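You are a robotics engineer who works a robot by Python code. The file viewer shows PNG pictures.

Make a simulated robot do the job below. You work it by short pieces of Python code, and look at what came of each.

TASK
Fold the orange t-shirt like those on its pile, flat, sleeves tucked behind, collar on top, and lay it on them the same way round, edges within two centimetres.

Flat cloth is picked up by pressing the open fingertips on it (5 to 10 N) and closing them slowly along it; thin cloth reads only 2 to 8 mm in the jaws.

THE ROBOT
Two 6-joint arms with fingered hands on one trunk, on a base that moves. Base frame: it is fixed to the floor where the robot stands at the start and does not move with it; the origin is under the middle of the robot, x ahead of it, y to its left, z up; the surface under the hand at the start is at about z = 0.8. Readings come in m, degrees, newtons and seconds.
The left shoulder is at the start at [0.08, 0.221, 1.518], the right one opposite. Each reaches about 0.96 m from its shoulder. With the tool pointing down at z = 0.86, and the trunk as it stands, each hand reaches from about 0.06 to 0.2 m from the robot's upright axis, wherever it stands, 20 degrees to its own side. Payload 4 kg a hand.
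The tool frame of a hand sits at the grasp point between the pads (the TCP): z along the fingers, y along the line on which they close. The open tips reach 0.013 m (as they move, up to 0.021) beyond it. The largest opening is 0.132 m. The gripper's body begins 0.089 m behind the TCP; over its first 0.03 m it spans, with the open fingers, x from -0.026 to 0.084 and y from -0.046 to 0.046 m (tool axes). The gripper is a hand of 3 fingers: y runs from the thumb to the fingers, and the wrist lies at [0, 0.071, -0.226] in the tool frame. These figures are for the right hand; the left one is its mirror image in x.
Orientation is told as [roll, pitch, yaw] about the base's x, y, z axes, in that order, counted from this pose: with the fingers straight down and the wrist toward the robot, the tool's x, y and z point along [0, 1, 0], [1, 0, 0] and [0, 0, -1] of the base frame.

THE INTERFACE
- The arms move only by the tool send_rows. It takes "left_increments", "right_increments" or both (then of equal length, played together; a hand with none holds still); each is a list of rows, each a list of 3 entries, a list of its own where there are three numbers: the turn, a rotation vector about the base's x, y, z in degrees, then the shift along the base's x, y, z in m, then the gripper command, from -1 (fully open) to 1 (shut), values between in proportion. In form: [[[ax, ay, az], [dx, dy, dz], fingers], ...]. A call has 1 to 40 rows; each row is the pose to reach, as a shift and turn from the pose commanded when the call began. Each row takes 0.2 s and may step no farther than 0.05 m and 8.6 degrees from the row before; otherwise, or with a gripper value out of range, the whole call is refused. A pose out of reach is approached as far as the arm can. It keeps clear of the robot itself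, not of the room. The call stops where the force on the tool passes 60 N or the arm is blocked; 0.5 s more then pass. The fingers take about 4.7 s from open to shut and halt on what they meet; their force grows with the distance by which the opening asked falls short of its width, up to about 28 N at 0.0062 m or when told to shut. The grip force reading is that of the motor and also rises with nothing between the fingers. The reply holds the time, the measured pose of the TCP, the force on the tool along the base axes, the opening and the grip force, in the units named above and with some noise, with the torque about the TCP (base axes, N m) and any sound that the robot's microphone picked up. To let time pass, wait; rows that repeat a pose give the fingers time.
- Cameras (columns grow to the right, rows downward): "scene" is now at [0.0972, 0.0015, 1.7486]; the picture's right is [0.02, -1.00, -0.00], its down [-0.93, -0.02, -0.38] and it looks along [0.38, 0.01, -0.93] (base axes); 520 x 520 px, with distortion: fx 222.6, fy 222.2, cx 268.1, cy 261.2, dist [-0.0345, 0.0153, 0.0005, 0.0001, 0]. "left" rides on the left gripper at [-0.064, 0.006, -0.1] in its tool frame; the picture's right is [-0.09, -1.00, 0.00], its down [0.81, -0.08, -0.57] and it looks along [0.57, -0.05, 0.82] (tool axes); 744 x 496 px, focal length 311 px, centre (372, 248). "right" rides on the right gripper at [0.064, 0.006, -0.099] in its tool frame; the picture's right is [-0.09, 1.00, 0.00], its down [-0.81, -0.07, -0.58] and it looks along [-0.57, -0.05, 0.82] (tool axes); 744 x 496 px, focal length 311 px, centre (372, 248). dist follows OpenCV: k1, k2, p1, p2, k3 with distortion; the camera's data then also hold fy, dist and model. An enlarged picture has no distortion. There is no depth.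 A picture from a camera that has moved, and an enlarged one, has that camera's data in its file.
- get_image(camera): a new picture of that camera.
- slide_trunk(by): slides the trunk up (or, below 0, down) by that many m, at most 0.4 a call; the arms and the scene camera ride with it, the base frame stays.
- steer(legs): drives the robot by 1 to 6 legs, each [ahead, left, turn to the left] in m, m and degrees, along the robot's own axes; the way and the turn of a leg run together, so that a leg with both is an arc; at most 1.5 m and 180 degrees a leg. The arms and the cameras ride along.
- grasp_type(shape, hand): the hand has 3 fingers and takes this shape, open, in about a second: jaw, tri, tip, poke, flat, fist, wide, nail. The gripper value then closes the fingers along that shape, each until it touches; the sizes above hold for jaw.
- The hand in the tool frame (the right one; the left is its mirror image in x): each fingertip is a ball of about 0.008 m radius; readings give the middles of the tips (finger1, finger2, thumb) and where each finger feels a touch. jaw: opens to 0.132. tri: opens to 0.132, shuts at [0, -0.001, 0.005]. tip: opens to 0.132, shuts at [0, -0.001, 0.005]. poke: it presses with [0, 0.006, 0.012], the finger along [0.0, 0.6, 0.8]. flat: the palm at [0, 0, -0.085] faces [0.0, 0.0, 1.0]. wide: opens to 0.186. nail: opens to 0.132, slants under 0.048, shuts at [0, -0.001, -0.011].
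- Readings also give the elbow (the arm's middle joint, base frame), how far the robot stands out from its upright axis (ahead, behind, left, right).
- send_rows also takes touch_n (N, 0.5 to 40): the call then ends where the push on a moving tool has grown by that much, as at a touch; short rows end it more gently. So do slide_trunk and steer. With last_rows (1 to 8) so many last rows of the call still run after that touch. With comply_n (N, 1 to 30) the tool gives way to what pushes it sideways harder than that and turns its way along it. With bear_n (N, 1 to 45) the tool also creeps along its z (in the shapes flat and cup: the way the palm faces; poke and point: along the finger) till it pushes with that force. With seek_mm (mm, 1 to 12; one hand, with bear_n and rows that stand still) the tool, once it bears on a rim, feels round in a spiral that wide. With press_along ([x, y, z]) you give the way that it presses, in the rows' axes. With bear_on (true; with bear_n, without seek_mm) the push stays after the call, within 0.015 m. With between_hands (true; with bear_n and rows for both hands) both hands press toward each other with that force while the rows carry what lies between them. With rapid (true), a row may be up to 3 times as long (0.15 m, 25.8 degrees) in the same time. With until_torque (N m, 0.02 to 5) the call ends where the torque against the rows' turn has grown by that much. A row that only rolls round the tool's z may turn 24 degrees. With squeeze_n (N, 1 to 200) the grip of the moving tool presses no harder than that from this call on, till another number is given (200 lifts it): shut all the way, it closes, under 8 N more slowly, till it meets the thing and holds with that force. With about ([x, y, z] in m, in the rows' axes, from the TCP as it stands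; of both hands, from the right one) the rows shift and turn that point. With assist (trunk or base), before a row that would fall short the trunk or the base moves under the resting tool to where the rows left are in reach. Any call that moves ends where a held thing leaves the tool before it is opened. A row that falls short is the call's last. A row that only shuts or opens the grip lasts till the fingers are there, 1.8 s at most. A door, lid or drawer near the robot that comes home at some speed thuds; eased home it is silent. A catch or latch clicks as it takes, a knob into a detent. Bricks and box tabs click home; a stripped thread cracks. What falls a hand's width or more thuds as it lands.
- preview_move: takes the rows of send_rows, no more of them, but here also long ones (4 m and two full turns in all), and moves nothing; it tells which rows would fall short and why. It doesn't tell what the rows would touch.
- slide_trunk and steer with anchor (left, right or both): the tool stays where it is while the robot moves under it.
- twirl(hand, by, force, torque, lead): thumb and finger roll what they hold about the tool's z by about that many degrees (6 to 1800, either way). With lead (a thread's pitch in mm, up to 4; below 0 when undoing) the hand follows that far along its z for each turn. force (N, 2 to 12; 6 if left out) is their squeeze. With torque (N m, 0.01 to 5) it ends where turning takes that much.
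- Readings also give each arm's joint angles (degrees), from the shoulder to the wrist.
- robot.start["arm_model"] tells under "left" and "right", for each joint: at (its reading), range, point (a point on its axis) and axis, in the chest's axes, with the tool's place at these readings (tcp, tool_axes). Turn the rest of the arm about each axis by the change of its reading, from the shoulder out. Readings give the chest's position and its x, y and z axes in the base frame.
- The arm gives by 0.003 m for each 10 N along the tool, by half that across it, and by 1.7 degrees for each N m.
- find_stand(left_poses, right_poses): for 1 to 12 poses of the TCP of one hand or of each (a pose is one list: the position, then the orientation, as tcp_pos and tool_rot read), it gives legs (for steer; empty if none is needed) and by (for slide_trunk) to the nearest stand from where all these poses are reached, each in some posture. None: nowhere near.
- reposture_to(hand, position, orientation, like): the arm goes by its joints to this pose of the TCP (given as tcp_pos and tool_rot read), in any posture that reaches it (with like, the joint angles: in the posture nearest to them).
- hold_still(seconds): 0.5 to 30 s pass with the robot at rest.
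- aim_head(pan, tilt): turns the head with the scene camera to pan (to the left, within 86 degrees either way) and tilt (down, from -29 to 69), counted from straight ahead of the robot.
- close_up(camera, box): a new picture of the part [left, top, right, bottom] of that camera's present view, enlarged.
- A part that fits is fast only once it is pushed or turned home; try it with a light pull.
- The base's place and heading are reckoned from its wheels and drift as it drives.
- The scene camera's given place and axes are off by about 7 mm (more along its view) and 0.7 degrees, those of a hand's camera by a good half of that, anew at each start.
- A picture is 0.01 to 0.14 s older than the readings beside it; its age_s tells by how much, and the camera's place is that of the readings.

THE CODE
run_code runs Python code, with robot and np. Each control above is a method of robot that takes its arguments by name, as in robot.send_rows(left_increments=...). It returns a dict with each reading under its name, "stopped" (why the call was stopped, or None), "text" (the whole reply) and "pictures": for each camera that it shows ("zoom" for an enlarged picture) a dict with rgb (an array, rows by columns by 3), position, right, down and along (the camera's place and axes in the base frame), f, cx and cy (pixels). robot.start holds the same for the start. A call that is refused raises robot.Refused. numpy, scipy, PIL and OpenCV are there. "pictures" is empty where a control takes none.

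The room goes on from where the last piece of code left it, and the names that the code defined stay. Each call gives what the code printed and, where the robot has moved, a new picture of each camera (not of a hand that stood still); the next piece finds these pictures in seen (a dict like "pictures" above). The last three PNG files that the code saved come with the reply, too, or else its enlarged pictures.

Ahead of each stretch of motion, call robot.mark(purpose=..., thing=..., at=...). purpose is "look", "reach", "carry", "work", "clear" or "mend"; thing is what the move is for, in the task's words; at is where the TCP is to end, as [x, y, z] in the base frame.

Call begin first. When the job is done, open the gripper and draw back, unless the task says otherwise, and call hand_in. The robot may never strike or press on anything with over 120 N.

Request:
begin()

```text
The code runs in /workdir/runs/start0.
t: 0.0
left_tcp_pos: [0.7279, 0.2202, 0.9999]
left_tool_rot: [0.1, -28.6, -0.1]
left_contact_force: [0.0, 0.0, 0.0]
left_torque: [0.0, 0.0, 0.0]
left_opening: 0.1318
left_gripper_force: 0.1
left_shape: jaw
left_fingertips: [[-0.0117, 0.0739, 0.0048], [0.0117, 0.0742, 0.0049], [-0.0003, -0.0745, 0.004]]
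left_joint angles: [-0.1, 36.4, 0.0, 59.3, -0.1, -106.8, 0.0]
left_elbow: [0.333, 0.22, 1.239]
right_tcp_pos: [0.6711, -0.2171, 0.9969]
right_tool_rot: [0.0, 0.1, 0.0]
right_contact_force: [0.0, 0.0, 0.0]
right_torque: [0.0, 0.0, 0.0]
right_opening: 0.1318
right_gripper_force: 0.1
right_shape: jaw
right_fingertips: [[0.0118, 0.0742, 0.0051], [-0.012, 0.0742, 0.0054], [-0.0005, -0.075, 0.0043]]
right_joint angles: [-0.3, 57.1, 0.0, 18.5, 0.2, -115.6, 0.3]
right_elbow: [0.416, -0.219, 1.347]
trunk travel left (down, up): [-0.771, 0.069]
robot x, y, heading: [0.0021, 0.0011, -0.0]
stands out: [0.81, 0.29, 0.29, 0.29]
chest position: [0.0059, 0.0, 1.5181]
chest axes: [[1.0, 0.0, -0.0039], [0.0, 1.0, 0.0], [0.0039, 0.0, 1.0]]
head pan, tilt: [1.4, 67.7]
at 0 s; pictures: scene, right, left
```

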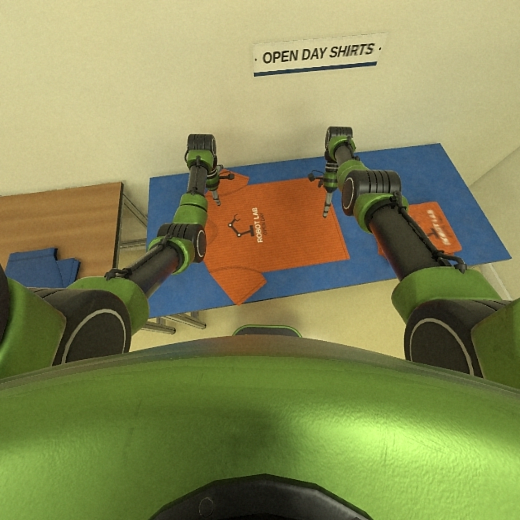

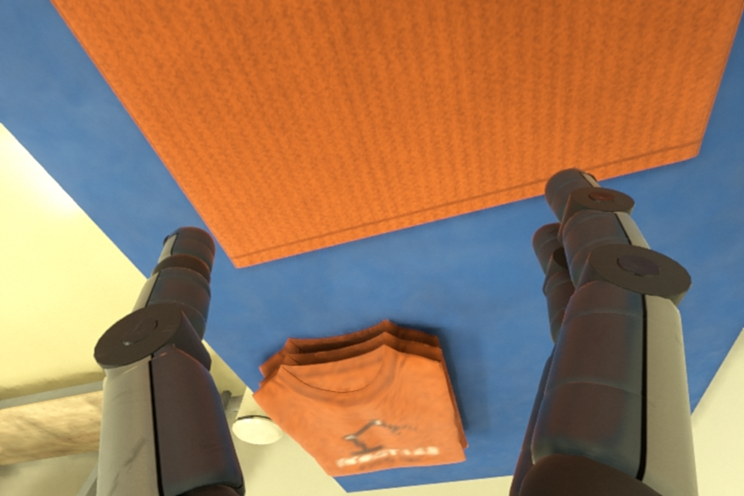

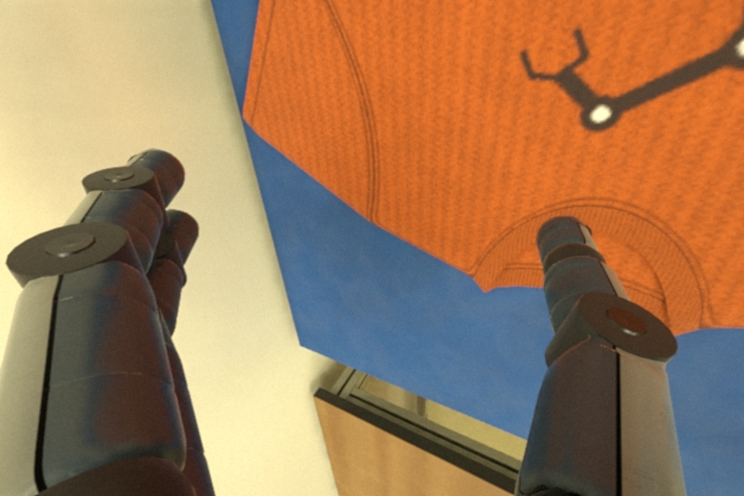

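```python
import numpy as np, cv2
from PIL import Image
print(robot.start.keys())
S=robot.start['pictures']
for k,v in S.items():
    print(k,{a:b for a,b in v.items() if a!='rgb'})
z1=robot.close_up(camera='scene',box=[130,130,370,340])
z2=robot.close_up(camera='scene',box=[360,170,500,290])
for z in (z1,z2):
    print({a:b for a,b in z['pictures']['zoom'].items() if a!='rgb'}, z['pictures']['zoom']['rgb'].shape)
print(robot.start['arm_model'])
```

```text
dict_keys(['stopped', 'text', 't', 'left_tcp_pos', 'left_tool_rot', 'left_contact_force', 'left_torque', 'left_opening', 'left_gripper_force', 'left_shape', 'left_fingertips', 'left_joint angles', 'left_elbow', 'right_tcp_pos', 'right_tool_rot', 'right_contact_force', 'right_torque', 'right_opening', 'right_gripper_force', 'right_shape', 'right_fingertips', 'right_joint angles', 'right_elbow', 'trunk travel left (down, up)', 'robot x, y, heading', 'stands out', 'chest position', 'chest axes', 'head pan, tilt', 'pictures', 'arm_model'])
scene {'position': array([9.7200e-02, 1.5000e-03, 1.7486e+00]), 'right': array([ 2.440e-02, -9.997e-01, -1.000e-04]), 'down': array([-0.9265, -0.0226, -0.3757]), 'along': array([ 0.3756,  0.0092, -0.9267]), 'f': 222.6, 'cx': 268.1, 'cy': 261.2, 'fy': 222.2, 'dist': array([-0.0345,  0.0153,  0.0005,  0.0001,  0.    ]), 'model': 'radial', 'age_s': 0.11}
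right {'position': array([ 0.6773, -0.1534,  1.0957]), 'right': array([ 0.9956, -0.0928, -0.0023]), 'down': array([-0.0746, -0.8142,  0.5758]), 'along': array([-0.0553, -0.5732, -0.8175]), 'f': 310.9, 'cx': 372.0, 'cy': 248.0, 'age_s': 0.117}
left {'position': array([0.6855, 0.156 , 1.0897]), 'right': array([-0.8742, -0.0903, -0.4771]), 'down': array([-0.3402,  0.8151,  0.469 ]), 'along': array([ 0.3465,  0.5724, -0.7432]), 'f': 310.9, 'cx': 372.0, 'cy': 248.0, 'age_s': 0.113}
{'position': array([9.7200e-02, 1.5000e-03, 1.7486e+00]), 'right': array([ 2.440e-02, -9.997e-01, -1.000e-04]), 'down': array([-0.9265, -0.0226, -0.3757]), 'along': array([ 0.3756,  0.0092, -0.9267]), 'f': 474.1, 'cx': 299.5, 'cy': 317.4, 'age_s': 0.11} (520, 520, 3)
{'position': array([9.7200e-02, 1.5000e-03, 1.7486e+00]), 'right': array([ 2.440e-02, -9.997e-01, -1.000e-04]), 'down': array([-0.9265, -0.0226, -0.3757]), 'along': array([ 0.3756,  0.0092, -0.9267]), 'f': 803.6, 'cx': -333.8, 'cy': 375.4, 'age_s': 0.11} (520, 520, 3)
{'left': {'at': [-0.09, 36.38, 0.0, 59.25, -0.07, -106.78, 0.01], 'range': [[-107.0, 107.0], [-66.0, 124.0], [0.0, 0.0], [2.0, 147.0], [-164.0, 164.0], [-115.0, 115.0], [-172.0, 172.0]], 'point': [[0.0736, 0.2208, 0.104], [0.0741, 0.2208, 0.0004], [0.1411, 0.2207, -0.0899], [0.3281, 0.2204, -0.278], [0.4408, 0.2203, -0.3046], [0.6722, 0.2199, -0.2809], [0.6589, 0.22, -0.3496]], 'axis': [[-0.0039, 0.0, 1.0], [-0.0015, -1.0, 0.0], [0.0, 0.0, 0.0], [-0.0015, -1.0, 0.0], [-0.9948, 0.0015, -0.1019], [-0.0014, -1.0, -0.0013], [0.1895, -0.0015, 0.9819]], 'slides': [False, False, False, False, False, False, False], 'tcp': [0.72, 0.2201, -0.5124], 'tool_axes': [[0.0012, 1.0, 0.0013], [0.874, -0.0017, 0.4859], [0.4859, 0.0006, -0.874]]}, 'right': {'at': [-0.33, 57.14, 0.0, 18.54, 0.2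, -115.6, 0.32], 'range': [[-107.0, 107.0], [-66.0, 124.0], [0.0, 0.0], [2.0, 147.0], [-164.0, 164.0], [-115.0, 115.0], [-172.0, 172.0]], 'point': [[0.0736, -0.2208, 0.104], [0.0741, -0.2208, 0.0004], [0.1688, -0.2203, -0.0602], [0.4103, -0.2189, -0.1698], [0.5072, -0.2184, -0.2333], [0.7328, -0.2171, -0.2899], [0.6881, -0.2171, -0.3438]], 'axis': [[0.0039, 0.0, -1.0], [0.0057, -1.0, 0.0], [0.0, 0.0, 0.0], [0.0057, -1.0, 0.0], [0.9699, 0.0055, -0.2435], [0.0048, -1.0, -0.0034], [-0.6387, -0.0005, -0.7695]], 'slides': [False, False, False, False, False, False, False], 'tcp': [0.6633, -0.2172, -0.5159], 'tool_axes': [[-0.0006, 1.0, -0.0001], [1.0, 0.0006, 0.0053], [0.0053, -0.0001, -1.0]]}}
at 0 s; pictures: 002_zoom.png, 003_zoom.png
```

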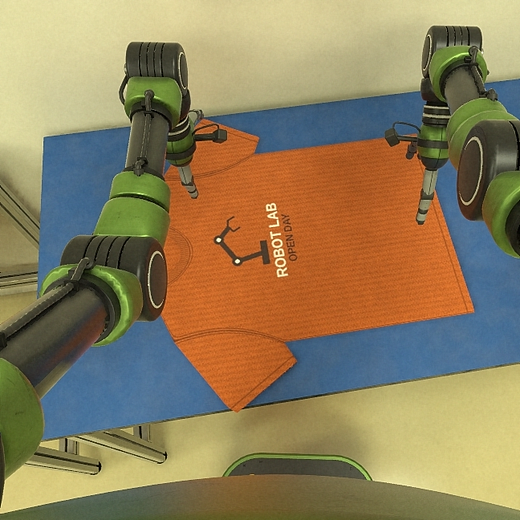

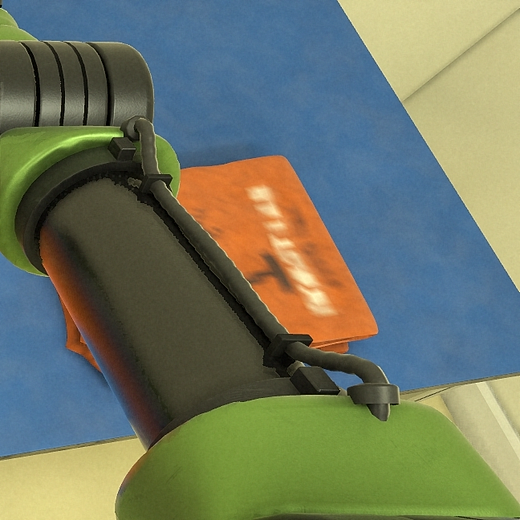

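```python
def proj(c,P):
    P=np.asarray(P,float); d=P-c['position']
    x=d@c['right']; y=d@c['down']; z=d@c['along']
    x=x/z; y=y/z
    if 'dist' in c and c['dist'] is not None:
        k1,k2,p1,p2,k3=c['dist']; r2=x*x+y*y; s=1+k1*r2+k2*r2**2+k3*r2**3
        x,y=x*s+2*p1*x*y+p2*(r2+2*x*x), y*s+p1*(r2+2*y*y)+2*p2*x*y
    u=c['f']*x+c['cx']; v=c.get('fy',c['f'])*y+c['cy']
    u=np.where(z>0.01,u,-1e4); v=np.where(z>0.01,v,-1e4)
    return np.stack([u,v],-1)
def ray(c,u,v):
    x=(u-c['cx'])/c['f']; y=(v-c['cy'])/c.get('fy',c['f'])
    if 'dist' in c and c['dist'] is not None:
        K=np.array([[c['f'],0,c['cx']],[0,c.get('fy',c['f']),c['cy']],[0,0,1]])
        x,y=cv2.undistortPoints(np.array([[[u,v]]],float),K,np.array(c['dist']))[0,0]
    d=x*c['right']+y*c['down']+c['along']; return d/np.linalg.norm(d)
def bp(c,u,v,z=0.8):
    d=ray(c,u,v); return c['position']+d*(z-c['position'][2])/d[2]
def tri(obs):
    A=np.zeros((3,3));b=np.zeros(3)
    for c,u,v in obs:
        d=ray(c,u,v);M=np.eye(3)-np.outer(d,d);A+=M;b+=M@c['position']
    p=np.linalg.solve(A,b)
    return p,[np.round(proj(c,p)-[u,v],1) for c,u,v in obs]
def ortho(c,z=0.8,xr=(0.2,1.1),yr=(-1.1,0.6),res=0.0015,grid=0.1,name=None):
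    xs=np.arange(xr[1],xr[0],-res); ys=np.arange(yr[1],yr[0],-res)
    X,Y=np.meshgrid(xs,ys,indexing='ij')
    uv=proj(c,np.stack([X,Y,np.full_like(X,z)],-1)).astype(np.float32)
    im=cv2.remap(np.ascontiguousarray(c['rgb']),uv[...,0],uv[...,1],cv2.INTER_CUBIC)
    if grid:
        ov=im.copy()
        for g in np.arange(np.ceil(xr[0]/grid)*grid,xr[1],grid):
            r=int(round((xr[1]-g)/res)); cv2.line(ov,(0,r),(im.shape[1],r),(255,255,255),1); cv2.putText(im,'%.2f'%g,(2,r-2),0,0.4,(0,0,0),1);cv2.putText(ov,'%.2f'%g,(2,r-2),0,0.4,(0,0,0),1)
        for g in np.arange(np.ceil(yr[0]/grid)*grid,yr[1],grid):
            r=int(round((yr[1]-g)/res)); cv2.line(ov,(r,0),(r,im.shape[0]),(255,255,255),1); cv2.putText(im,'%.2f'%g,(r+2,12),0,0.4,(0,0,0),1);cv2.putText(ov,'%.2f'%g,(r+2,12),0,0.4,(0,0,0),1)
        im=cv2.addWeighted(im,0.7,ov,0.3,0)
    if name: Image.fromarray(im).save(name)
    return im
ortho(S['scene'],name='o1.png');ortho(S['right'],name='o2.png');ortho(S['left'],name='o3.png')
Z1=z1['pictures']['zoom'];Z2=z2['pictures']['zoom']
print(tri([(Z1,473,313),(S['right'],237,267)]))
print(tri([(Z1,43,137),(S['left'],301,345)]))
print(tri([(Z1,219,241),(S['left'],600,114)]))
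```

```text
(array([ 0.49774279, -0.36308225,  0.81067656]), [array([ 1.1, -0.5]), array([-0.8, -1.9])])
(array([0.96240022, 0.68092436, 0.79145191]), [array([0.4, 2.4]), array([-3. ,  0.5])])
(array([0.65433611, 0.19234477, 0.82229414]), [array([ 2. , -0.1]), array([-2.3,  7.1])])
at 0 s; pictures: o1.png, o2.png, o3.png
```

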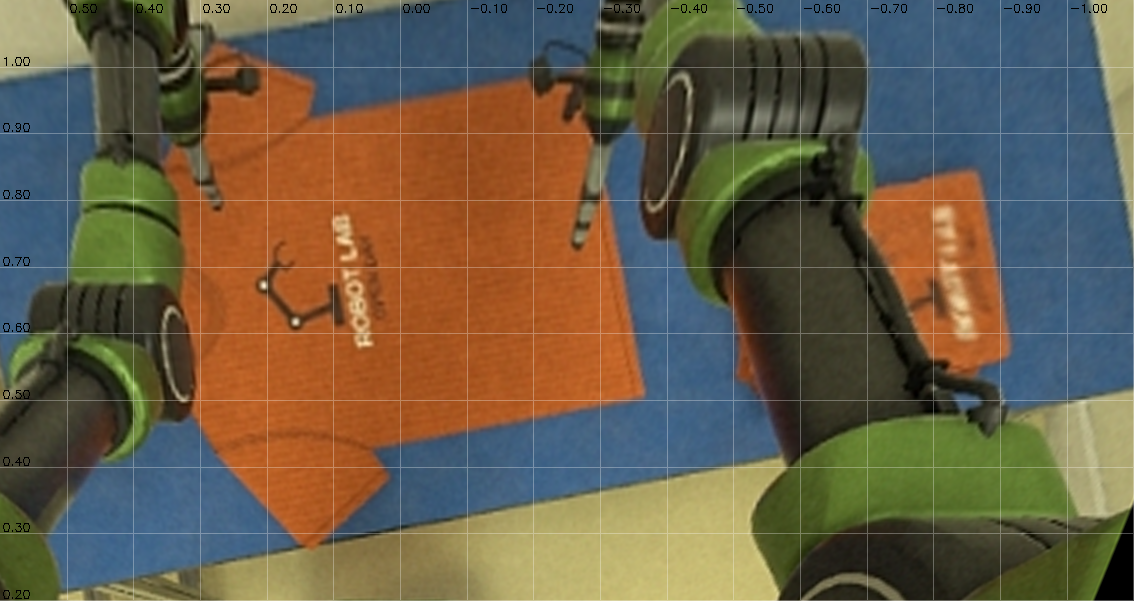

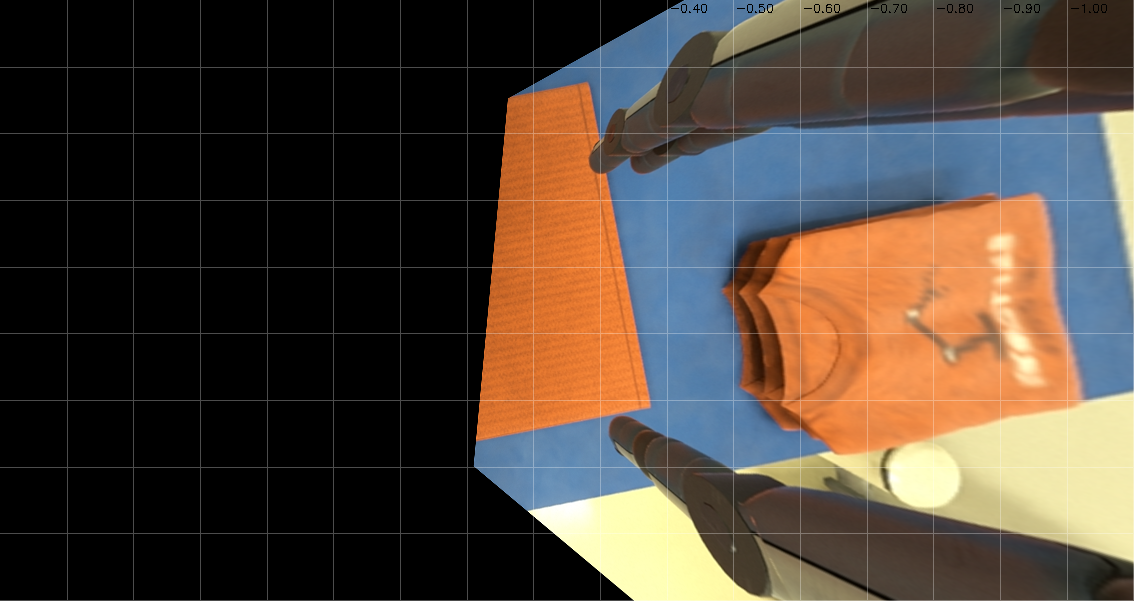

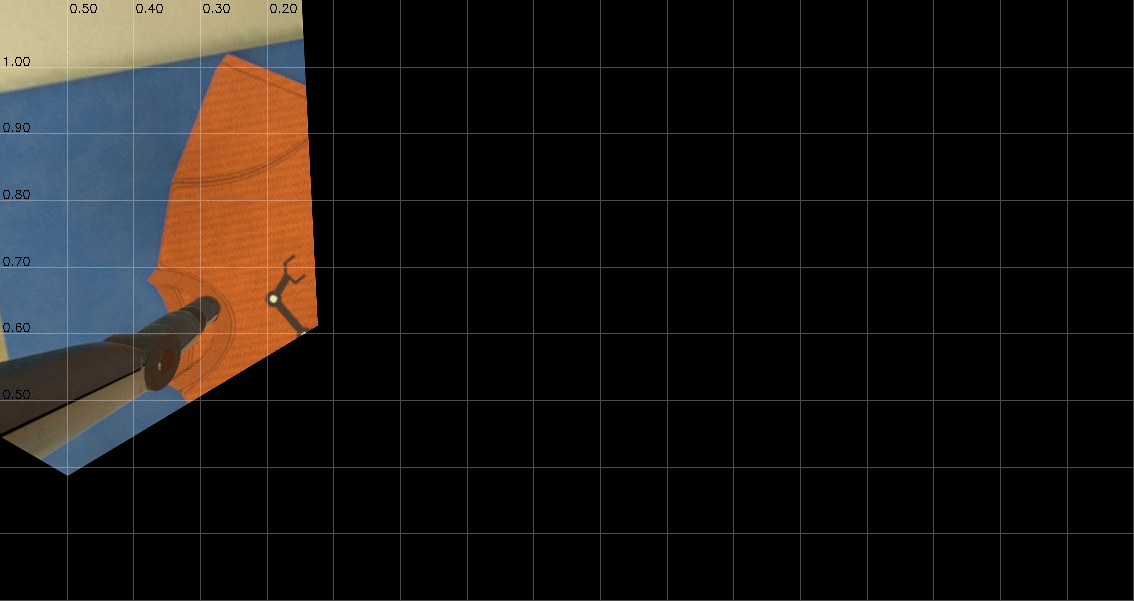

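```python
z3=robot.close_up(camera='right',box=[235,305,485,490])
z4=robot.close_up(camera='scene',box=[415,220,475,270])
z5=robot.close_up(camera='scene',box=[0,170,150,320])
Z3=z3['pictures']['zoom'];Z4=z4['pictures']['zoom']
```

```text
at 0 s; pictures: 004_zoom.png, 005_zoom.png, 006_zoom.png
```

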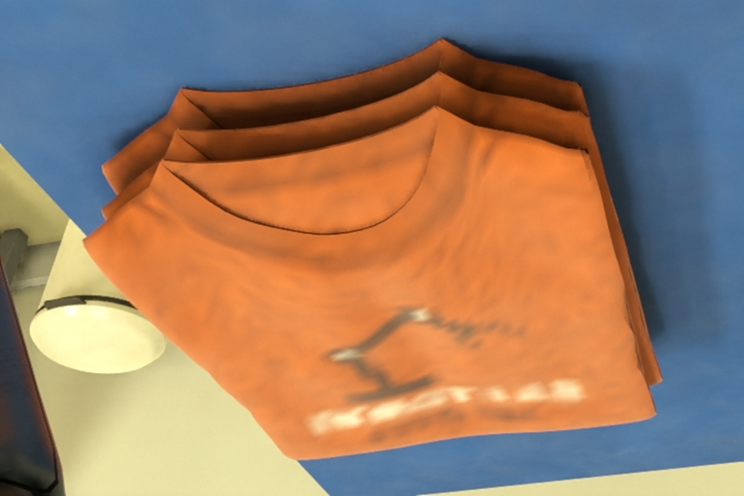

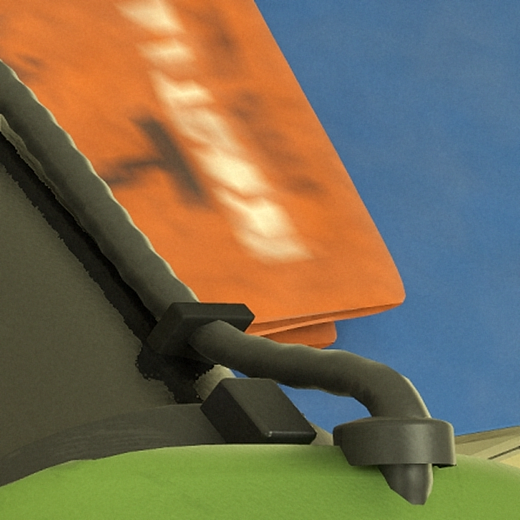

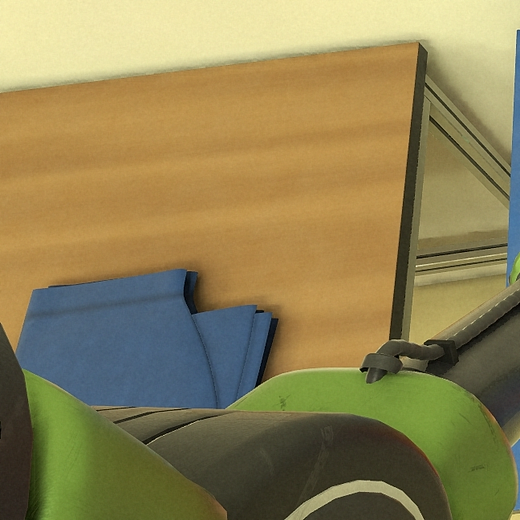

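```python
from scipy.spatial.transform import Rotation as Rot
from scipy.optimize import least_squares
AM=robot.start['arm_model']
R0=np.array([[0,1,0],[1,0,0],[0,0,-1]],float).T
def Rof(rpy): return Rot.from_euler('xyz',rpy,degrees=True).as_matrix()@R0
def rpyof(R): return Rot.from_matrix(R@R0.T).as_euler('xyz',degrees=True)
JI=[0,1,3,4,5,6]
def rotm(a,t):
    K=np.array([[0,-a[2],a[1]],[a[2],0,-a[0]],[-a[1],a[0],0]]);return np.eye(3)+np.sin(t)*K+(1-np.cos(t))*K@K
_AX={h:[np.array(a)/max(np.linalg.norm(a),1e-9) for a in AM[h]['axis']] for h in AM}
def fk(h,q,pts=False):
    m=AM[h];R=np.eye(3);t=np.zeros(3);P=[]
    for k,j in enumerate(JI):
        p=np.array(m['point'][j]);P.append(R@p+t)
        Rj=rotm(_AX[h][j],np.radians(q[k]-m['at'][j]))
        t=R@(p-Rj@p)+t;R=R@Rj
    out=(R@np.array(m['tcp'])+t, R@np.array(m['tool_axes']).T)
    return out+(P,) if pts else out
CH=np.array(robot.start['chest axes']).T
def ik(h,p,R,zc=1.518,base=(0,0,0),q0=None):
    Rb=Rot.from_euler('z',base[2],degrees=True).as_matrix()
    Rc=Rb@CH; pc=np.array([base[0],base[1],zc])+Rb@np.array([0.004,0,0])
    pl=Rc.T@(np.array(p)-pc);Rl=Rc.T@R
    m=AM[h];lo=np.array([m['range'][j][0] for j in JI]);hi=np.array([m['range'][j][1] for j in JI])
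    if q0 is None:q0=np.array([0,40,50,0,-100,0.])
    def f(q):
        a,b=fk(h,q);return np.r_[(a-pl),0.2*Rot.from_matrix(b@Rl.T).as_rotvec()]
    r=least_squares(f,np.clip(q0,lo+.01,hi-.01),bounds=(lo,hi),x_scale=50,xtol=1e-6,ftol=1e-8,max_nfev=60)
    return r.x,np.linalg.norm(r.fun),np.min(np.minimum(r.x-lo,hi-r.x))
np.set_printoptions(precision=3,suppress=True,linewidth=160)
for zc in (1.55,1.518,1.48,1.45,1.42,1.39,1.35):
    for h,p in (('left',[0.49,0.295,0.813]),('right',[0.605,-0.32,0.813])):
        q,e,mg=ik(h,p,Rof([0,0,10.5]),zc);print(zc,h,q.round(0),round(e,4),round(mg,1))
z6=robot.close_up(camera='right',box=[200,200,320,280])
z7=robot.close_up(camera='left',box=[450,180,744,376])
z8=robot.close_up(camera='scene',box=[195,235,275,315])
```

```text
1.55 left [  10.   27.   34.    0. -102.    0.] 0.0 13.5
1.55 right [  8.  42.  12. -12. -83. -14.] 0.0484 10.1
1.518 left [  10.   22.   48.    0. -111.    0.] 0.0 4.1
1.518 right [  8.  45.  12. -12. -88. -15.] 0.0336 10.1
1.48 left [  10.   20.   57.    0. -115.    0.] 0.0173 0.0
1.48 right [  8.  48.  12. -12. -94. -16.] 0.0175 10.1
1.45 left [  10.   16.   66.    0. -115.    0.] 0.0409 0.0
1.45 right [  8.  50.  12. -12. -99. -17.] 0.0058 10.1
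1.42 left [  10.   11.   78.    0. -115.    0.] 0.0613 0.0
1.42 right [   8.   44.   29.  -13. -111.  -19.] 0.0 4.2
1.39 left [  10.    6.   87.    0. -115.    0.] 0.079 0.0
1.39 right [   8.   45.   31.  -13. -115.  -20.] 0.0098 0.0
1.35 left [  10.    2.   98.    0. -115.    0.] 0.1001 0.0
1.35 right [   8.   55.   16.  -13. -115.  -20.] 0.0274 0.0
at 0 s; pictures: 007_zoom.png, 008_zoom.png, 009_zoom.png
```

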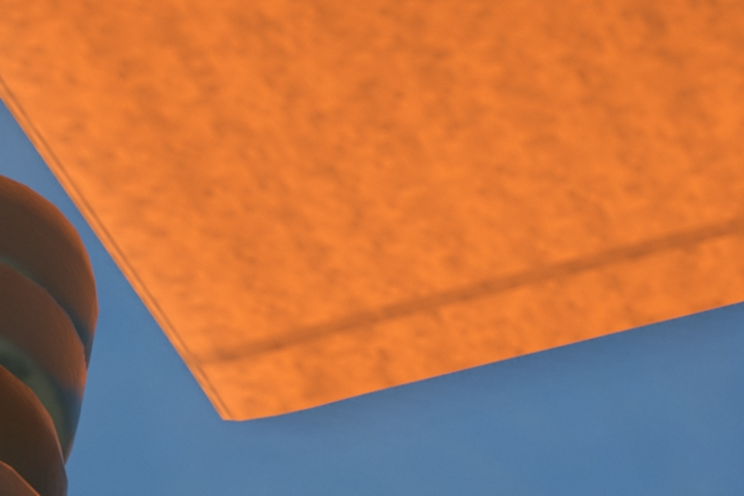

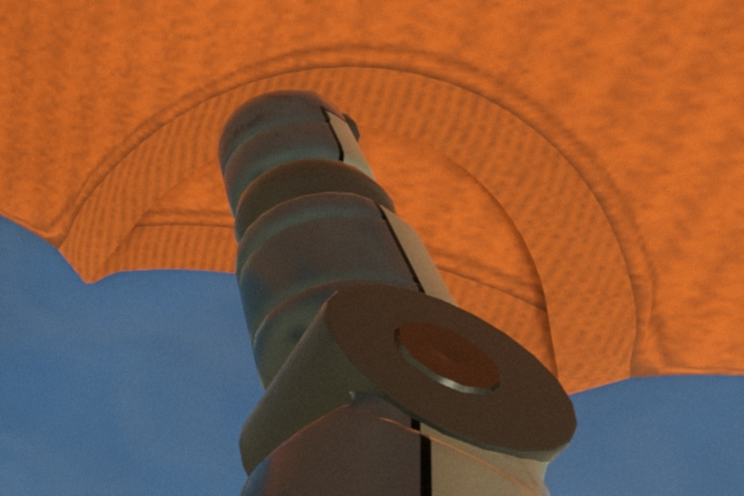

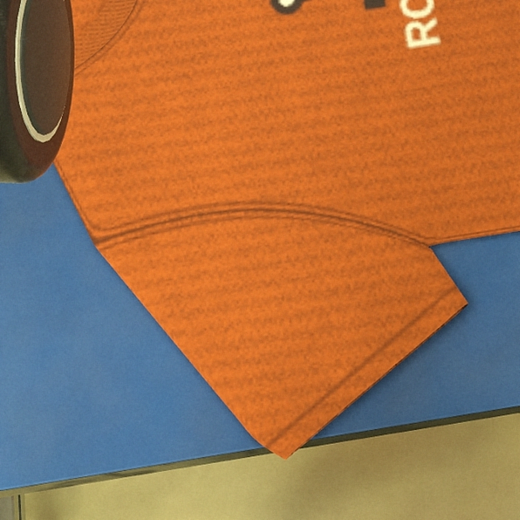

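```python
Z8=z8['pictures']['zoom']
za=robot.close_up(camera='scene',box=[200,155,280,235])['pictures']['zoom']
zb=robot.close_up(camera='scene',box=[290,200,370,280])['pictures']['zoom']
TH=10.5
RT=Rot.from_euler('z',TH,degrees=True).as_matrix()
def T(p): return RT.T@np.asarray(p,float)
def B(p): return RT@np.asarray(p,float)
pts={'nshoulder':(Z8,96,243),'narmpit':(Z8,431,245),'ncuff_lo':(Z8,468,304),'ncuff_hi':(Z8,286,459),'edge1':(Z8,0,492),'edge2':(Z8,519,405),
'nhem':(Z1,473,313),'farmpit':(Z1,256,153),'fcuff_lo':(Z1,259,137),'logo1':(Z1,219,241),'logo2':(Z1,238,261),'tabFL':(Z1,43,137),'edge3':(Z1,519,361),
'R nhem':(S['right'],237,267),'R fhem':(S['right'],699,154),'R side':(S['right'],52,0),'R fside':(S['right'],743,0),'R tabNR':(S['right'],347,491),
'L fcuff_hi':(S['left'],244,120),'L fshoulder':(S['left'],372,221),'L fneck':(S['left'],485,292),'L nneck':(S['left'],675,336),'L logo1':(S['left'],600,114),'L tabFL':(S['left'],301,345),
'tabNR':(S['scene'],511,258),'tabFR':(S['scene'],441,143)}
for k,(c,u,v) in pts.items(): print(k,T(bp(c,u,v,0.802)))
print('pile')
for nm,o in {'far fold':[(Z2,284,156),(Z3,655,415)],'near fold':[(Z2,378,333),(Z3,290,458)]}.items():
    p,r=tri(o);print(nm,T(p),r)
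for zz in (0.83,0.84,0.85):
    print(zz,[T(bp(Z3,u,v,zz))[:2] for u,v in [(83,240),(162,160),(437,106),(587,150),(655,415),(290,458)]], [T(bp(Z2,u,v,zz))[:2] for u,v in [(284,156),(378,333)]])
print('bottom',[T(bp(Z3,u,v,0.812))[:2] for u,v in [(102,167),(182,88),(443,39),(581,84),(661,380)]])
```

```text
nshoulder [0.462 0.192 0.802]
narmpit [ 0.424 -0.038  0.802]
ncuff_lo [ 0.378 -0.057  0.802]
ncuff_hi [0.292 0.078 0.802]
edge1 [0.3   0.264 0.802]
edge2 [ 0.303 -0.079  0.802]
nhem [ 0.426 -0.449  0.802]
farmpit [ 0.931 -0.04   0.802]
fcuff_lo [ 0.981 -0.053  0.802]
logo1 [0.692 0.076 0.802]
logo2 [0.633 0.039 0.802]
tabFL [1.068 0.49  0.802]
edge3 [ 0.306 -0.512  0.802]
R nhem [ 0.416 -0.456  0.802]
R fhem [ 0.91  -0.452  0.802]
R side [ 0.414 -0.192  0.802]
R fside [ 0.906 -0.332  0.802]
R tabNR [ 0.311 -1.191  0.802]
L fcuff_hi [1.046 0.073 0.802]
L fshoulder [0.872 0.184 0.802]
L fneck [0.736 0.248 0.802]
L nneck [0.579 0.246 0.802]
L logo1 [0.676 0.068 0.802]
L tabFL [1.049 0.472 0.802]
tabNR [ 0.311 -1.208  0.802]
tabFR [ 1.068 -1.222  0.802]
pile
far fold [ 0.63  -0.939  0.858] [array([-1.6,  3.8]), array([6.5, 6.1])]
near fold [ 0.367 -0.935  0.86 ] [array([-2. ,  2.5]), array([3.1, 4.6])]
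0.83 [array([ 0.329, -0.674]), array([ 0.407, -0.615]), array([ 0.559, -0.611]), array([ 0.626, -0.667]), array([ 0.625, -1.005]), array([ 0.333, -1.009])] [array([ 0.652, -0.973]), array([ 0.379, -0.97 ])]
0.84 [array([ 0.341, -0.658]), array([ 0.416, -0.602]), array([ 0.562, -0.598]), array([ 0.626, -0.652]), array([ 0.626, -0.978]), array([ 0.345, -0.981])] [array([ 0.646, -0.963]), array([ 0.376, -0.96 ])]
0.85 [array([ 0.352, -0.643]), array([ 0.425, -0.589]), array([ 0.565, -0.585]), array([ 0.627, -0.637]), array([ 0.626, -0.95 ]), array([ 0.356, -0.954])] [array([ 0.64 , -0.952]), array([ 0.372, -0.949])]
bottom [array([ 0.356, -0.635]), array([ 0.429, -0.583]), array([ 0.57 , -0.584]), array([ 0.63 , -0.636]), array([ 0.635, -0.993])]
at 0 s; pictures: 010_zoom.png, 011_zoom.png
```

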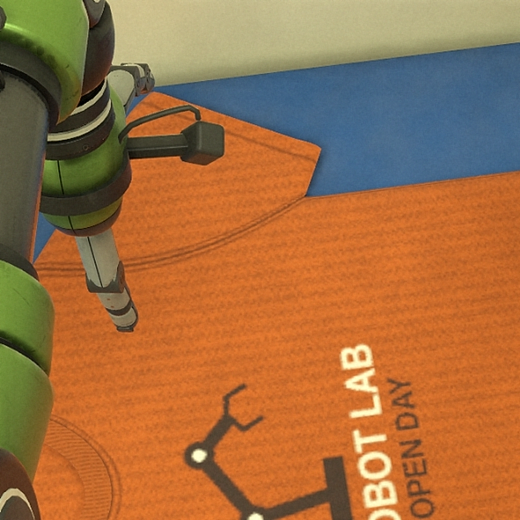

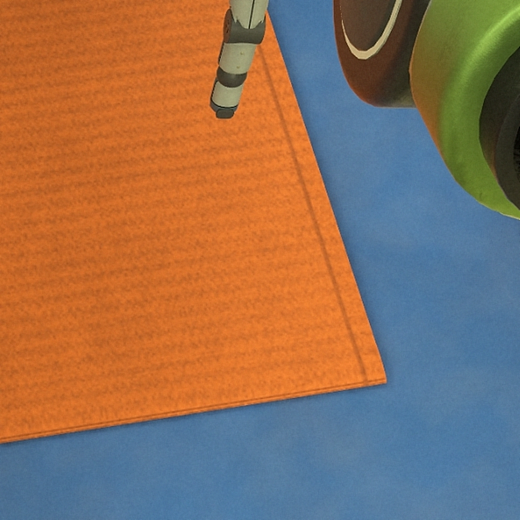

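```python
def ikT(h,p,rpy,zc,base,q0=None):  # everything in table axes
    R=Rof(rpy) if np.size(rpy)==3 else rpy
    return ik(h,p,R,zc,base,q0)
for bf in (0.0,0.03):
  for zc in (1.52,1.50,1.48,1.46):
    row=[]
    for f,z,pt in [(0.526,0.87,0),(0.526,0.81,0),(0.526,0.9,-15),(0.526,1.1,-45),(0.526,1.37,-80),(0.77,1.08,-50),(0.5,0.83,-40)]:
        q,e,mg=ikT('left',[f,0.183,z],[0,pt,0],zc,(bf,-0.1225,0));row.append('%s e%.3f m%.0f'%(q[[1,2,4]].round(0),e,mg))
    print(bf,zc,' | '.join(row))
```

```text
0.0 1.52 [  28.   48. -115.] e0.012 m0 | [  34.   27. -101.] e0.000 m14 | [  13.   79. -115.] e0.005 m0 | [  -1.  124. -115.] e0.012 m0 | [  10.  147. -115.] e0.027 m0 | [ 32.  74. -96.] e0.000 m19 | [ -4.  84. -80.] e0.000 m35
0.0 1.5 [  30.   46. -115.] e0.029 m0 | [  30.   39. -108.] e0.000 m7 | [  11.   83. -115.] e0.016 m0 | [  -1.  126. -115.] e0.020 m0 | [  12.  147. -115.] e0.035 m0 | [ 33.  76. -99.] e0.000 m16 | [ -5.  89. -84.] e0.000 m31
0.0 1.48 [  40.   29. -115.] e0.043 m0 | [  27.   47. -114.] e0.000 m1 | [   9.   88. -115.] e0.028 m0 | [  -1.  129. -115.] e0.029 m0 | [  14.  147. -115.] e0.043 m0 | [  34.   78. -102.] e0.000 m13 | [ -5.  93. -87.] e0.000 m28
0.0 1.46 [  48.   16. -115.] e0.053 m0 | [  28.   48. -115.] e0.012 m0 | [   8.   92. -115.] e0.038 m0 | [  -1.  131. -115.] e0.037 m0 | [  16.  147. -115.] e0.050 m0 | [  35.   80. -104.] e0.000 m11 | [ -6.  96. -90.] e0.000 m25
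0.03 1.52 [  20.   59. -115.] e0.026 m0 | [  25.   44. -108.] e0.000 m7 | [   7.   85. -115.] e0.009 m0 | [  -6.  129. -115.] e0.012 m0 | [   8.  147. -115.] e0.048 m0 | [ 27.  82. -99.] e0.000 m16 | [ -8.  89. -80.] e0.000 m35
0.03 1.5 [  17.   66. -115.] e0.041 m0 | [  22.   51. -113.] e0.000 m2 | [   6.   90. -115.] e0.020 m0 | [  -6.  131. -115.] e0.021 m0 | [  10.  147. -115.] e0.055 m0 | [  28.   84. -102.] e0.000 m13 | [ -9.  93. -84.] e0.000 m31
0.03 1.48 [  13.   74. -115.] e0.055 m0 | [  21.   55. -115.] e0.010 m0 | [   4.   94. -115.] e0.031 m0 | [  -6.  133. -115.] e0.029 m0 | [  12.  147. -115.] e0.062 m0 | [  29.   86. -105.] e0.000 m10 | [-10.  97. -87.] e0.000 m28
0.03 1.46 [  10.   81. -115.] e0.068 m0 | [  20.   59. -115.] e0.026 m0 | [   3.   98. -115.] e0.041 m0 | [  -6.  136. -115.] e0.038 m0 | [  14.  147. -115.] e0.069 m0 | [  30.   88. -108.] e0.000 m7 | [-10. 101. -90.] e0.000 m25
at 0 s; pictures: none, as the robot has not moved
```

```python
import time
def planar_margin(f,z,pt,zc,lat=0.085,yaw=0,q0=None):
    q,e,mg=ikT('left',[f,0.22+lat,z],[0,pt,0] if yaw==0 else Rot.from_euler('y',pt,degrees=True).as_matrix()@Rof([0,0,yaw]),zc,(0,0,0),q0)
    return q,e,mg
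t0=time.time()
for zc in (1.52,1.58):
    print('zc',zc)
    for z in (1.37,1.28,1.2,1.1,1.0,0.9,0.83):
        row=[]
        for f in (0.5,0.56,0.62,0.7,0.78):
            ok=[]
            q0=None
            for pt in (0,-15,-30,-45,-60,-75,-90,-105):
                q,e,mg=planar_margin(f,z,pt,zc,q0=np.array([10,20,80,0,-90,0.]))
                if e<0.001 and mg>3: ok.append(pt)
            row.append('%.2f:%s'%(f,(ok[0],ok[-1]) if ok else None))
        print(z,row)
print(time.time()-t0)
```

```text
zc 1.52
1.37 ['0.50:None', '0.56:None', '0.62:(-90, -105)', '0.70:(-90, -105)', '0.78:(-75, -105)']
1.28 ['0.50:(-105, -105)', '0.56:(-75, -105)', '0.62:(-75, -105)', '0.70:(-75, -105)', '0.78:(-60, -105)']
1.2 ['0.50:(-75, -105)', '0.56:(-75, -105)', '0.62:(-75, -105)', '0.70:(-60, -105)', '0.78:(-60, -105)']
1.1 ['0.50:(-60, -105)', '0.56:(-60, -105)', '0.62:(-60, -105)', '0.70:(-45, -105)', '0.78:(-30, -105)']
1.0 ['0.50:(-45, -105)', '0.56:(-45, -105)', '0.62:(-45, -105)', '0.70:(-30, -105)', '0.78:(-30, -105)']
0.9 ['0.50:(-30, -105)', '0.56:(-30, -105)', '0.62:(-15, -105)', '0.70:(-30, -90)', '0.78:(-60, -75)']
0.83 ['0.50:(-15, -105)', '0.56:(-15, -90)', '0.62:(-15, -90)', '0.70:(-45, -75)', '0.78:None']
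zc 1.58
1.37 ['0.50:None', '0.56:(-90, -105)', '0.62:(-90, -105)', '0.70:(-75, -105)', '0.78:(-75, -105)']
1.28 ['0.50:(-90, -105)', '0.56:(-75, -105)', '0.62:(-75, -105)', '0.70:(-75, -105)', '0.78:(-60, -105)']
1.2 ['0.50:(-60, -105)', '0.56:(-60, -105)', '0.62:(-60, -105)', '0.70:(-60, -105)', '0.78:(-45, -105)']
1.1 ['0.50:(-45, -105)', '0.56:(-45, -105)', '0.62:(-45, -105)', '0.70:(-45, -105)', '0.78:(-30, -105)']
1.0 ['0.50:(-30, -105)', '0.56:(-30, -105)', '0.62:(-30, -105)', '0.70:(-30, -105)', '0.78:(-45, -90)']
0.9 ['0.50:(-15, -105)', '0.56:(0, -105)', '0.62:(-15, -90)', '0.70:(-45, -75)', '0.78:None']
0.83 ['0.50:(-15, -90)', '0.56:(-15, -75)', '0.62:(-30, -75)', '0.70:None', '0.78:None']
9.277966499328613
at 0 s; pictures: none, as the robot has not moved
```

```python
def best_ik(h,p,R,zc,base,seeds=None):
    res=[]
    for s7 in (-150,-60,60,150):
        for s5 in (-40,40):
            q,e,mg=ik(h,p,R,zc,base,np.array([0,20,80,s5,-60,s7],float))
            res.append((e>0.001,-mg if e<=0.001 else e,q,e,mg))
    res.sort(key=lambda r:r[:2]);return res[0][2:]
def RY(a): return Rot.from_euler('y',a,degrees=True).as_matrix()
def RX(a): return Rot.from_euler('x',a,degrees=True).as_matrix()
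def RZ(a): return Rot.from_euler('z',a,degrees=True).as_matrix()
for zc in (1.52,1.42,1.3):
  print(zc)
  for f,z,pt in [(0.526,0.87,0),(0.526,0.81,0),(0.526,1.1,0),(0.526,1.37,0),(0.526,1.37,-20),(0.77,1.08,0),(0.5,0.83,0),(0.5,0.83,-20)]:
    q,e,mg=best_ik('left',[f,0.305,z],RY(pt)@Rof([0,0,180]),zc,(0,0,0));print('  ',f,z,pt,q.round(0),round(e,3),round(mg))
```

```text
1.52
   0.526 0.87 0 [ 13.   1.  87.  11. -49. 163.] 0.0 9
   0.526 0.81 0 [ 13.   4.  74.  13. -39. 160.] 0.0 12
   0.526 1.1 0 [ 13.   8. 119.   8. -87. 170.] 0.0 2
   0.526 1.37 0 [  12.   34.  131.    8. -115.  172.] 0.051 0
   0.526 1.37 -20 [  13.   32.  140.   10. -112.  172.] 0.02 0
   0.77 1.08 0 [  8.  43.  59.   6. -62. 171.] 0.0 1
   0.5 0.83 0 [ 13.  -1.  83.  13. -43. 160.] 0.0 12
   0.5 0.83 -20 [ 17. -10.  85.  43. -21. 130.] 0.0 42
1.42
   0.526 0.87 0 [ 13.   1. 103.   9. -66. 167.] 0.0 5
   0.526 0.81 0 [ 13.   1.  94.  10. -56. 165.] 0.0 7
   0.526 1.1 0 [  13.   18.  125.    8. -104.  172.] 0.001 0
   0.526 1.37 0 [  22.   47.  128.   31. -115. -172.] 0.09 0
   0.526 1.37 -20 [  21.   45.  138.   27. -115. -172.] 0.037 0
   0.77 1.08 0 [  8.  47.  68.   6. -76. 172.] 0.003 0
   0.5 0.83 0 [ 13.  -3. 101.  10. -60. 164.] 0.0 8
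   0.5 0.83 -20 [ 17. -14. 105.  26. -35. 150.] 0.0 22
1.3
   0.526 0.87 0 [ 13.   7. 118.   8. -85. 170.] 0.0 2
   0.526 0.81 0 [ 13.   3. 111.   8. -75. 168.] 0.0 4
   0.526 1.1 0 [  12.   30.  130.    8. -115.  172.] 0.027 0
   0.526 1.37 0 [  29.   66.  116.   49. -115. -162.] 0.116 0
   0.526 1.37 -20 [  26.   63.  128.   38. -115. -166.] 0.065 0
   0.77 1.08 0 [  8.  57.  71.   6. -88. 172.] 0.007 0
   0.5 0.83 0 [ 13.   1. 118.   9. -79. 168.] 0.0 4
   0.5 0.83 -20 [ 17. -12. 124.  18. -54. 161.] 0.0 11
at 0 s; pictures: none, as the robot has not moved
```

```python
def R2(h,tilt,pt=0):
    s=1 if h=='left' else -1
    return RY(pt)@RX(-s*tilt)@Rof([0,0,90*s])
print(R2('left',40)[:,2],R2('right',40)[:,2])
def chk(h,p,R,zc,base):
    s=1 if h=='left' else -1
    best=None
    for q0 in ([0,20,80,40*s,-70,-70*s],[0,20,80,-40*s,-70,70*s],[0,20,80,-40*s,-70,-70*s],[0,20,80,40*s,-70,70*s]):
        q,e,mg=ik(h,p,R,zc,base,np.array(q0,float))
        if best is None or (e<0.001 and (best[1]>0.001 or mg>best[2])) or (best[1]>0.001 and e<best[1]): best=(q,e,mg)
    return best
for far in ('left','right'):
  near='right' if far=='left' else 'left'
  print('far',far)
  for nm,fn,l,z,tl,zc,base in [('G',0.475,0.185,0.812,0,1.35,(0,0.1,0)),('G',0.475,0.185,0.812,0,1.28,(0,0.1,0)),('G',0.475,0.185,0.812,0,1.42,(0,0.1,0)),
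     ('peel',0.44,-0.05,1.1,20,1.35,(0,0.1,0)),('top',0.44,0,1.35,45,1.35,(0,0.1,0)),('H',0.39,-0.62,1.55,45,1.55,(0,-0.78,0)),('H',0.39,-0.62,1.55,45,1.45,(0,-0.78,0)),('H',0.39,-0.62,1.55,55,1.4,(0,-0.78,0)),
     ('M',0.39,-0.95,1.18,25,1.55,(0,-0.78,0)),('M',0.39,-0.95,1.18,25,1.4,(0,-0.78,0)),('E',0.39,-0.645,0.865,0,1.45,(0,-0.78,0)),('E',0.39,-0.645,0.865,0,1.4,(0,-0.78,0))]:
    out=[]
    for h,f in ((near,fn),(far,fn+0.21)):
        q,e,mg=chk(h,[f,l,z],R2(h,tl),zc,base);out.append('%s %s e%.3f m%.0f'%(h,q.round(0),e,mg))
    print(' ',nm,zc,' | '.join(out))
```

```text
[ 0.    -0.643 -0.766] [ 0.     0.643 -0.766]
far left
  G 1.35 right [-31.  13.  91.  34. -82. 122.] e0.000 m33 | left [ -6.  40.  48.  40. -85.  93.] e0.000 m30
  G 1.28 right [-31.  15. 100.  34. -91. 129.] e0.000 m24 | left [ -6.  39.  61.  40. -94. 101.] e0.000 m21
  G 1.42 right [-31.  12.  80.  35. -73. 116.] e0.000 m42 | left [ -6.  50.  17.  43. -69.  79.] e0.000 m15
  peel 1.35 right [  13.   17.  131.   83. -115.  143.] e0.025 m0 | left [-22.  49.  74.  54. -90. 129.] e0.000 m25
  top 1.35 right [ 14.  46. 127. 104. -96. 172.] e0.007 m0 | left [-11.  62.  82.  78. -88. 144.] e0.000 m27
  H 1.55 right [-28.  45. 130.  63. -91. 172.] e0.016 m0 | left [  16.   58.   92.  101. -102.  150.] e0.000 m13
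  H 1.45 right [ -29.   64.  123.   61.  -98. -172.] e0.010 m0 | left [  16.   71.   85.  103. -101.  156.] e0.000 m14
  H 1.4 right [ -27.   65.  123.   63.  -89. -172.] e0.004 m0 | left [ 17.  73.  82. 108. -93. 156.] e0.000 m16
  M 1.55 right [  19.   -3.  130.   78. -115.  120.] e0.018 m0 | left [ -24.   34.   79. -123.   80.  -59.] e0.000 m35
  M 1.4 right [  21.   16.  138.   97. -115.  151.] e0.024 m0 | left [-24.  44.  87.  56. -90. 137.] e0.000 m25
  E 1.45 right [-42.   6.  92.  30. -71. 129.] e0.000 m43 | left [ -2.  23.  69.  40. -90.  92.] e0.000 m25
  E 1.4 right [-42.   7.  99.  29. -78. 134.] e0.000 m37 | left [ -2.  23.  77.  40. -97.  98.] e0.000 m18
far right
  G 1.35 left [ -9.   4. 102.  40. -97. 107.] e0.000 m18 | right [-21.  59.  12.  43. -62.  93.] e0.001 m10
  G 1.28 left [  -9.    7.  111.   41. -105.  115.] e0.000 m10 | right [-21.  49.  43.  38. -78. 108.] e0.000 m37
  G 1.42 left [ -9.   3.  92.  39. -88. 100.] e0.000 m27 | right [-22.  53.  12.  46. -53.  86.] e0.025 m10
  peel 1.35 left [-32.  26. 119.  48. -98. 150.] e0.000 m17 | right [   7.   43.   85.   69. -113.  122.] e0.000 m2
  top 1.35 left [-17.  47. 126.  73. -93. 172.] e0.005 m0 | right [  9.  61.  83.  94. -99. 144.] e0.000 m16
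  H 1.55 left [ 25.  46. 132. -65.  96.  -2.] e0.000 m15 | right [-18.  59.  90.  72. -85. 150.] e0.000 m22
  H 1.45 left [  25.   64.  124.  115.  -92. -172.] e0.004 m0 | right [-18.  72.  83.  71. -87. 156.] e0.000 m16
  H 1.4 left [  28.   66.  122.  116.  -82. -172.] e0.005 m0 | right [-17.  73.  83.  77. -79. 156.] e0.000 m16
  M 1.55 left [-37.   8. 118.  48. -79. 139.] e0.000 m29 | right [  12.   28.   88.   71. -111.  110.] e0.000 m4
  M 1.4 left [-37.  24. 127.  47. -96. 157.] e0.000 m15 | right [  12.   39.   97.   80. -115.  131.] e0.002 m0
  E 1.45 left [ -3. -11. 110.  40. -95.  98.] e0.000 m20 | right [-29.  38.  43.  38. -65. 107.] e0.000 m41
  E 1.4 left [  -3.  -10.  117.   41. -102.  103.] e0.000 m13 | right [-29.  36.  55.  36. -73. 114.] e0.000 m42
at 0 s; pictures: none, as the robot has not moved
```

```python
def show(r):
    for h in ('left','right'):
        R=RT.T@Rof(r[h+'_tool_rot'])
        print(h,'T',T(r[h+'_tcp_pos']).round(4),'rpyT',rpyof(R).round(1),'F',T(r[h+'_contact_force']).round(1),'open',r[h+'_opening'],'g',r[h+'_gripper_force'],'q',np.array(r[h+'_joint angles'])[JI].round(0))
    b=r['robot x, y, heading'];print('base T',T([b[0],b[1],0])[:2].round(4),round(b[2]-TH,2),'chest z',r['chest position'][2],'t',r['t'],'stopped',r['stopped'])
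robot.mark(purpose='reach',thing='orange t-shirt',at=B([0.526,0.183,0.815]).tolist())
r=robot.steer(legs=[[0.009,-0.123,10.5]])
show(r);print(r['text'])
```

```text
left T [0.726 0.092 1.   ] rpyT [  0.2 -28.6  -0.3] F [-0.5 -0.1 -1. ] open 0.1318 g 0.0 q [  -0.   36.   59.   -0. -107.    0.]
right T [ 0.668 -0.345  0.996] rpyT [ 0.1  0.2 -0.1] F [-0.  -0.1  0. ] open 0.1318 g 0.1 q [  -0.   57.   18.    0. -116.    0.]
base T [ 0.002 -0.127] -0.1 chest z 1.5174 t 1.8 stopped None
t: 1.8
left_tcp_pos: [0.6971, 0.2227, 1.0005]
left_tool_rot: [0.2, -28.6, 10.2]
left_contact_force: [-0.5, -0.2, -1.0]
left_torque: [0.04, -0.12, 0.0]
left_opening: 0.1318
left_gripper_force: 0.0
left_shape: jaw
left_fingertips: [[-0.0117, 0.0739, 0.0048], [0.0117, 0.0742, 0.0049], [-0.0003, -0.0745, 0.004]]
left_joint angles: [-0.1, 36.4, 0.0, 59.3, -0.1, -107.0, 0.0]
left_elbow: [0.308, 0.154, 1.238]
right_tcp_pos: [0.7198, -0.2176, 0.9963]
right_tool_rot: [0.1, 0.2, 10.4]
right_contact_force: [0.0, -0.1, 0.0]
right_torque: [0.03, -0.02, -0.01]
right_opening: 0.1318
right_gripper_force: 0.1
right_shape: jaw
right_fingertips: [[0.0118, 0.0742, 0.0051], [-0.012, 0.0742, 0.0054], [-0.0005, -0.075, 0.0043]]
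right_joint angles: [-0.3, 57.3, 0.0, 18.3, 0.2, -115.6, 0.3]
right_elbow: [0.469, -0.263, 1.347]
trunk travel left (down, up): [-0.77, 0.07]
robot x, y, heading: [0.0247, -0.1242, 10.4]
stands out: [0.81, 0.29, 0.29, 0.3]
chest position: [0.0267, -0.1245, 1.5174]
chest axes: [[0.9837, 0.18, -0.0042], [-0.18, 0.9837, 0.0019], [0.0045, -0.0012, 1.0]]
head pan, tilt: [1.4, 67.7]
at 2 s; pictures: scene, right, left
```

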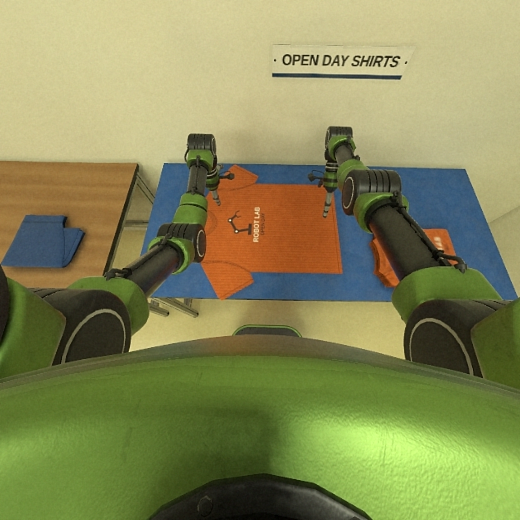

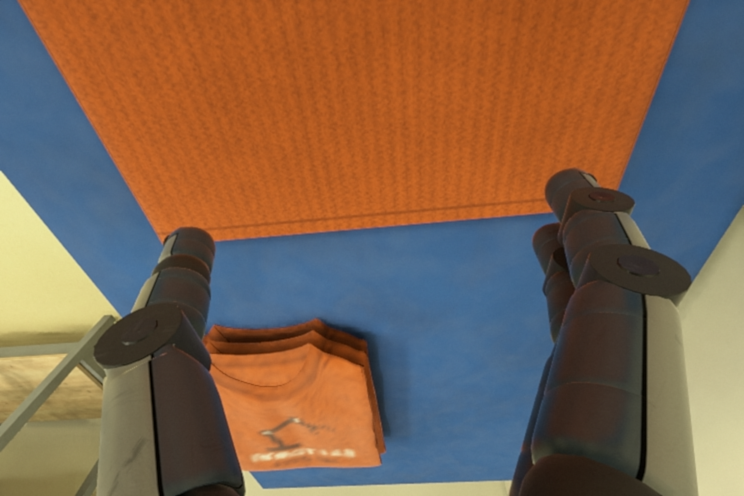

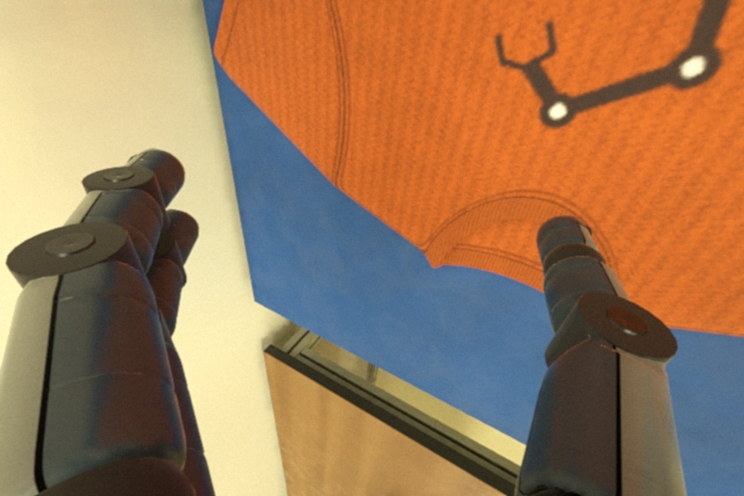

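```python
from scipy.spatial.transform import Slerp
S1=dict(seen)
last=r
def cur(h,r=None):
    r=r or last
    return T(r[h+'_tcp_pos']), RT.T@Rof(r[h+'_tool_rot'])
def gv(op): return float(np.clip(1-2*op/0.132,-1,1))
def rows_from(h,poses,start=None):
    p0,Rs=start if start is not None else cur(h)
    out=[]
    for p,R,g in poses:
        rv=B(Rot.from_matrix(R@Rs.T).as_rotvec(degrees=True))
        out.append([rv.round(3).tolist(),B(np.array(p)-p0).round(5).tolist(),float(g)])
    return out
def ease(n):
    t=np.arange(1,n+1)/n; return 0.5-0.5*np.cos(np.pi*t)
def seg(p0,Ra,p1,Rb,g,n,s=None,sr=None):
    s=ease(n) if s is None else s; sr=s if sr is None else sr
    sl=Slerp([0,1],Rot.from_matrix([Ra,Rb]))
    return [(np.array(p0)+(np.array(p1)-p0)*a, sl(float(np.clip(b,0,1))).as_matrix(), g) for a,b in zip(s,sr)]
def send(L=None,Rr=None,preview=False,**kw):
    global last
    a={}
    if L is not None:a['left_increments']=rows_from('left',L)
    if Rr is not None:a['right_increments']=rows_from('right',Rr)
    if preview: return robot.preview_move(**a)['text']
    last=robot.send_rows(**a,**kw);show(last);return last
pL,RL=cur('left');pR,RR=cur('right')
n=15
L=seg(pL,RL,[0.526,0.183,0.865],Rof([0,-8,0]),gv(0.05),n)
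Rr=seg(pR,RR,[0.526,-0.428,0.865],Rof([0,-8,0]),gv(0.05),n)
print(send(L,Rr,preview=True))
```

```text
right hand would fall short: row 3, 4, 5, 6, 7, 8, 9, 10, 11, 12, 13, 14, 15 (row 3: joint 3 at its end (1 is at the shoulder); short by 0.012 m and 1.0 degrees; the last pose is in reach with the trunk moved by 0.05 m; with assist the robot looks for a place from which the rows are in reach)
left fingertips at the last pose, as now bent (base frame): [[0.557, 0.279, 0.871], [0.552, 0.303, 0.871], [0.409, 0.264, 0.851]]
right fingertips at the last pose, as now bent (base frame): [[0.661, -0.299, 0.873], [0.665, -0.322, 0.873], [0.518, -0.337, 0.853]]
at 2 s; pictures: scene
```

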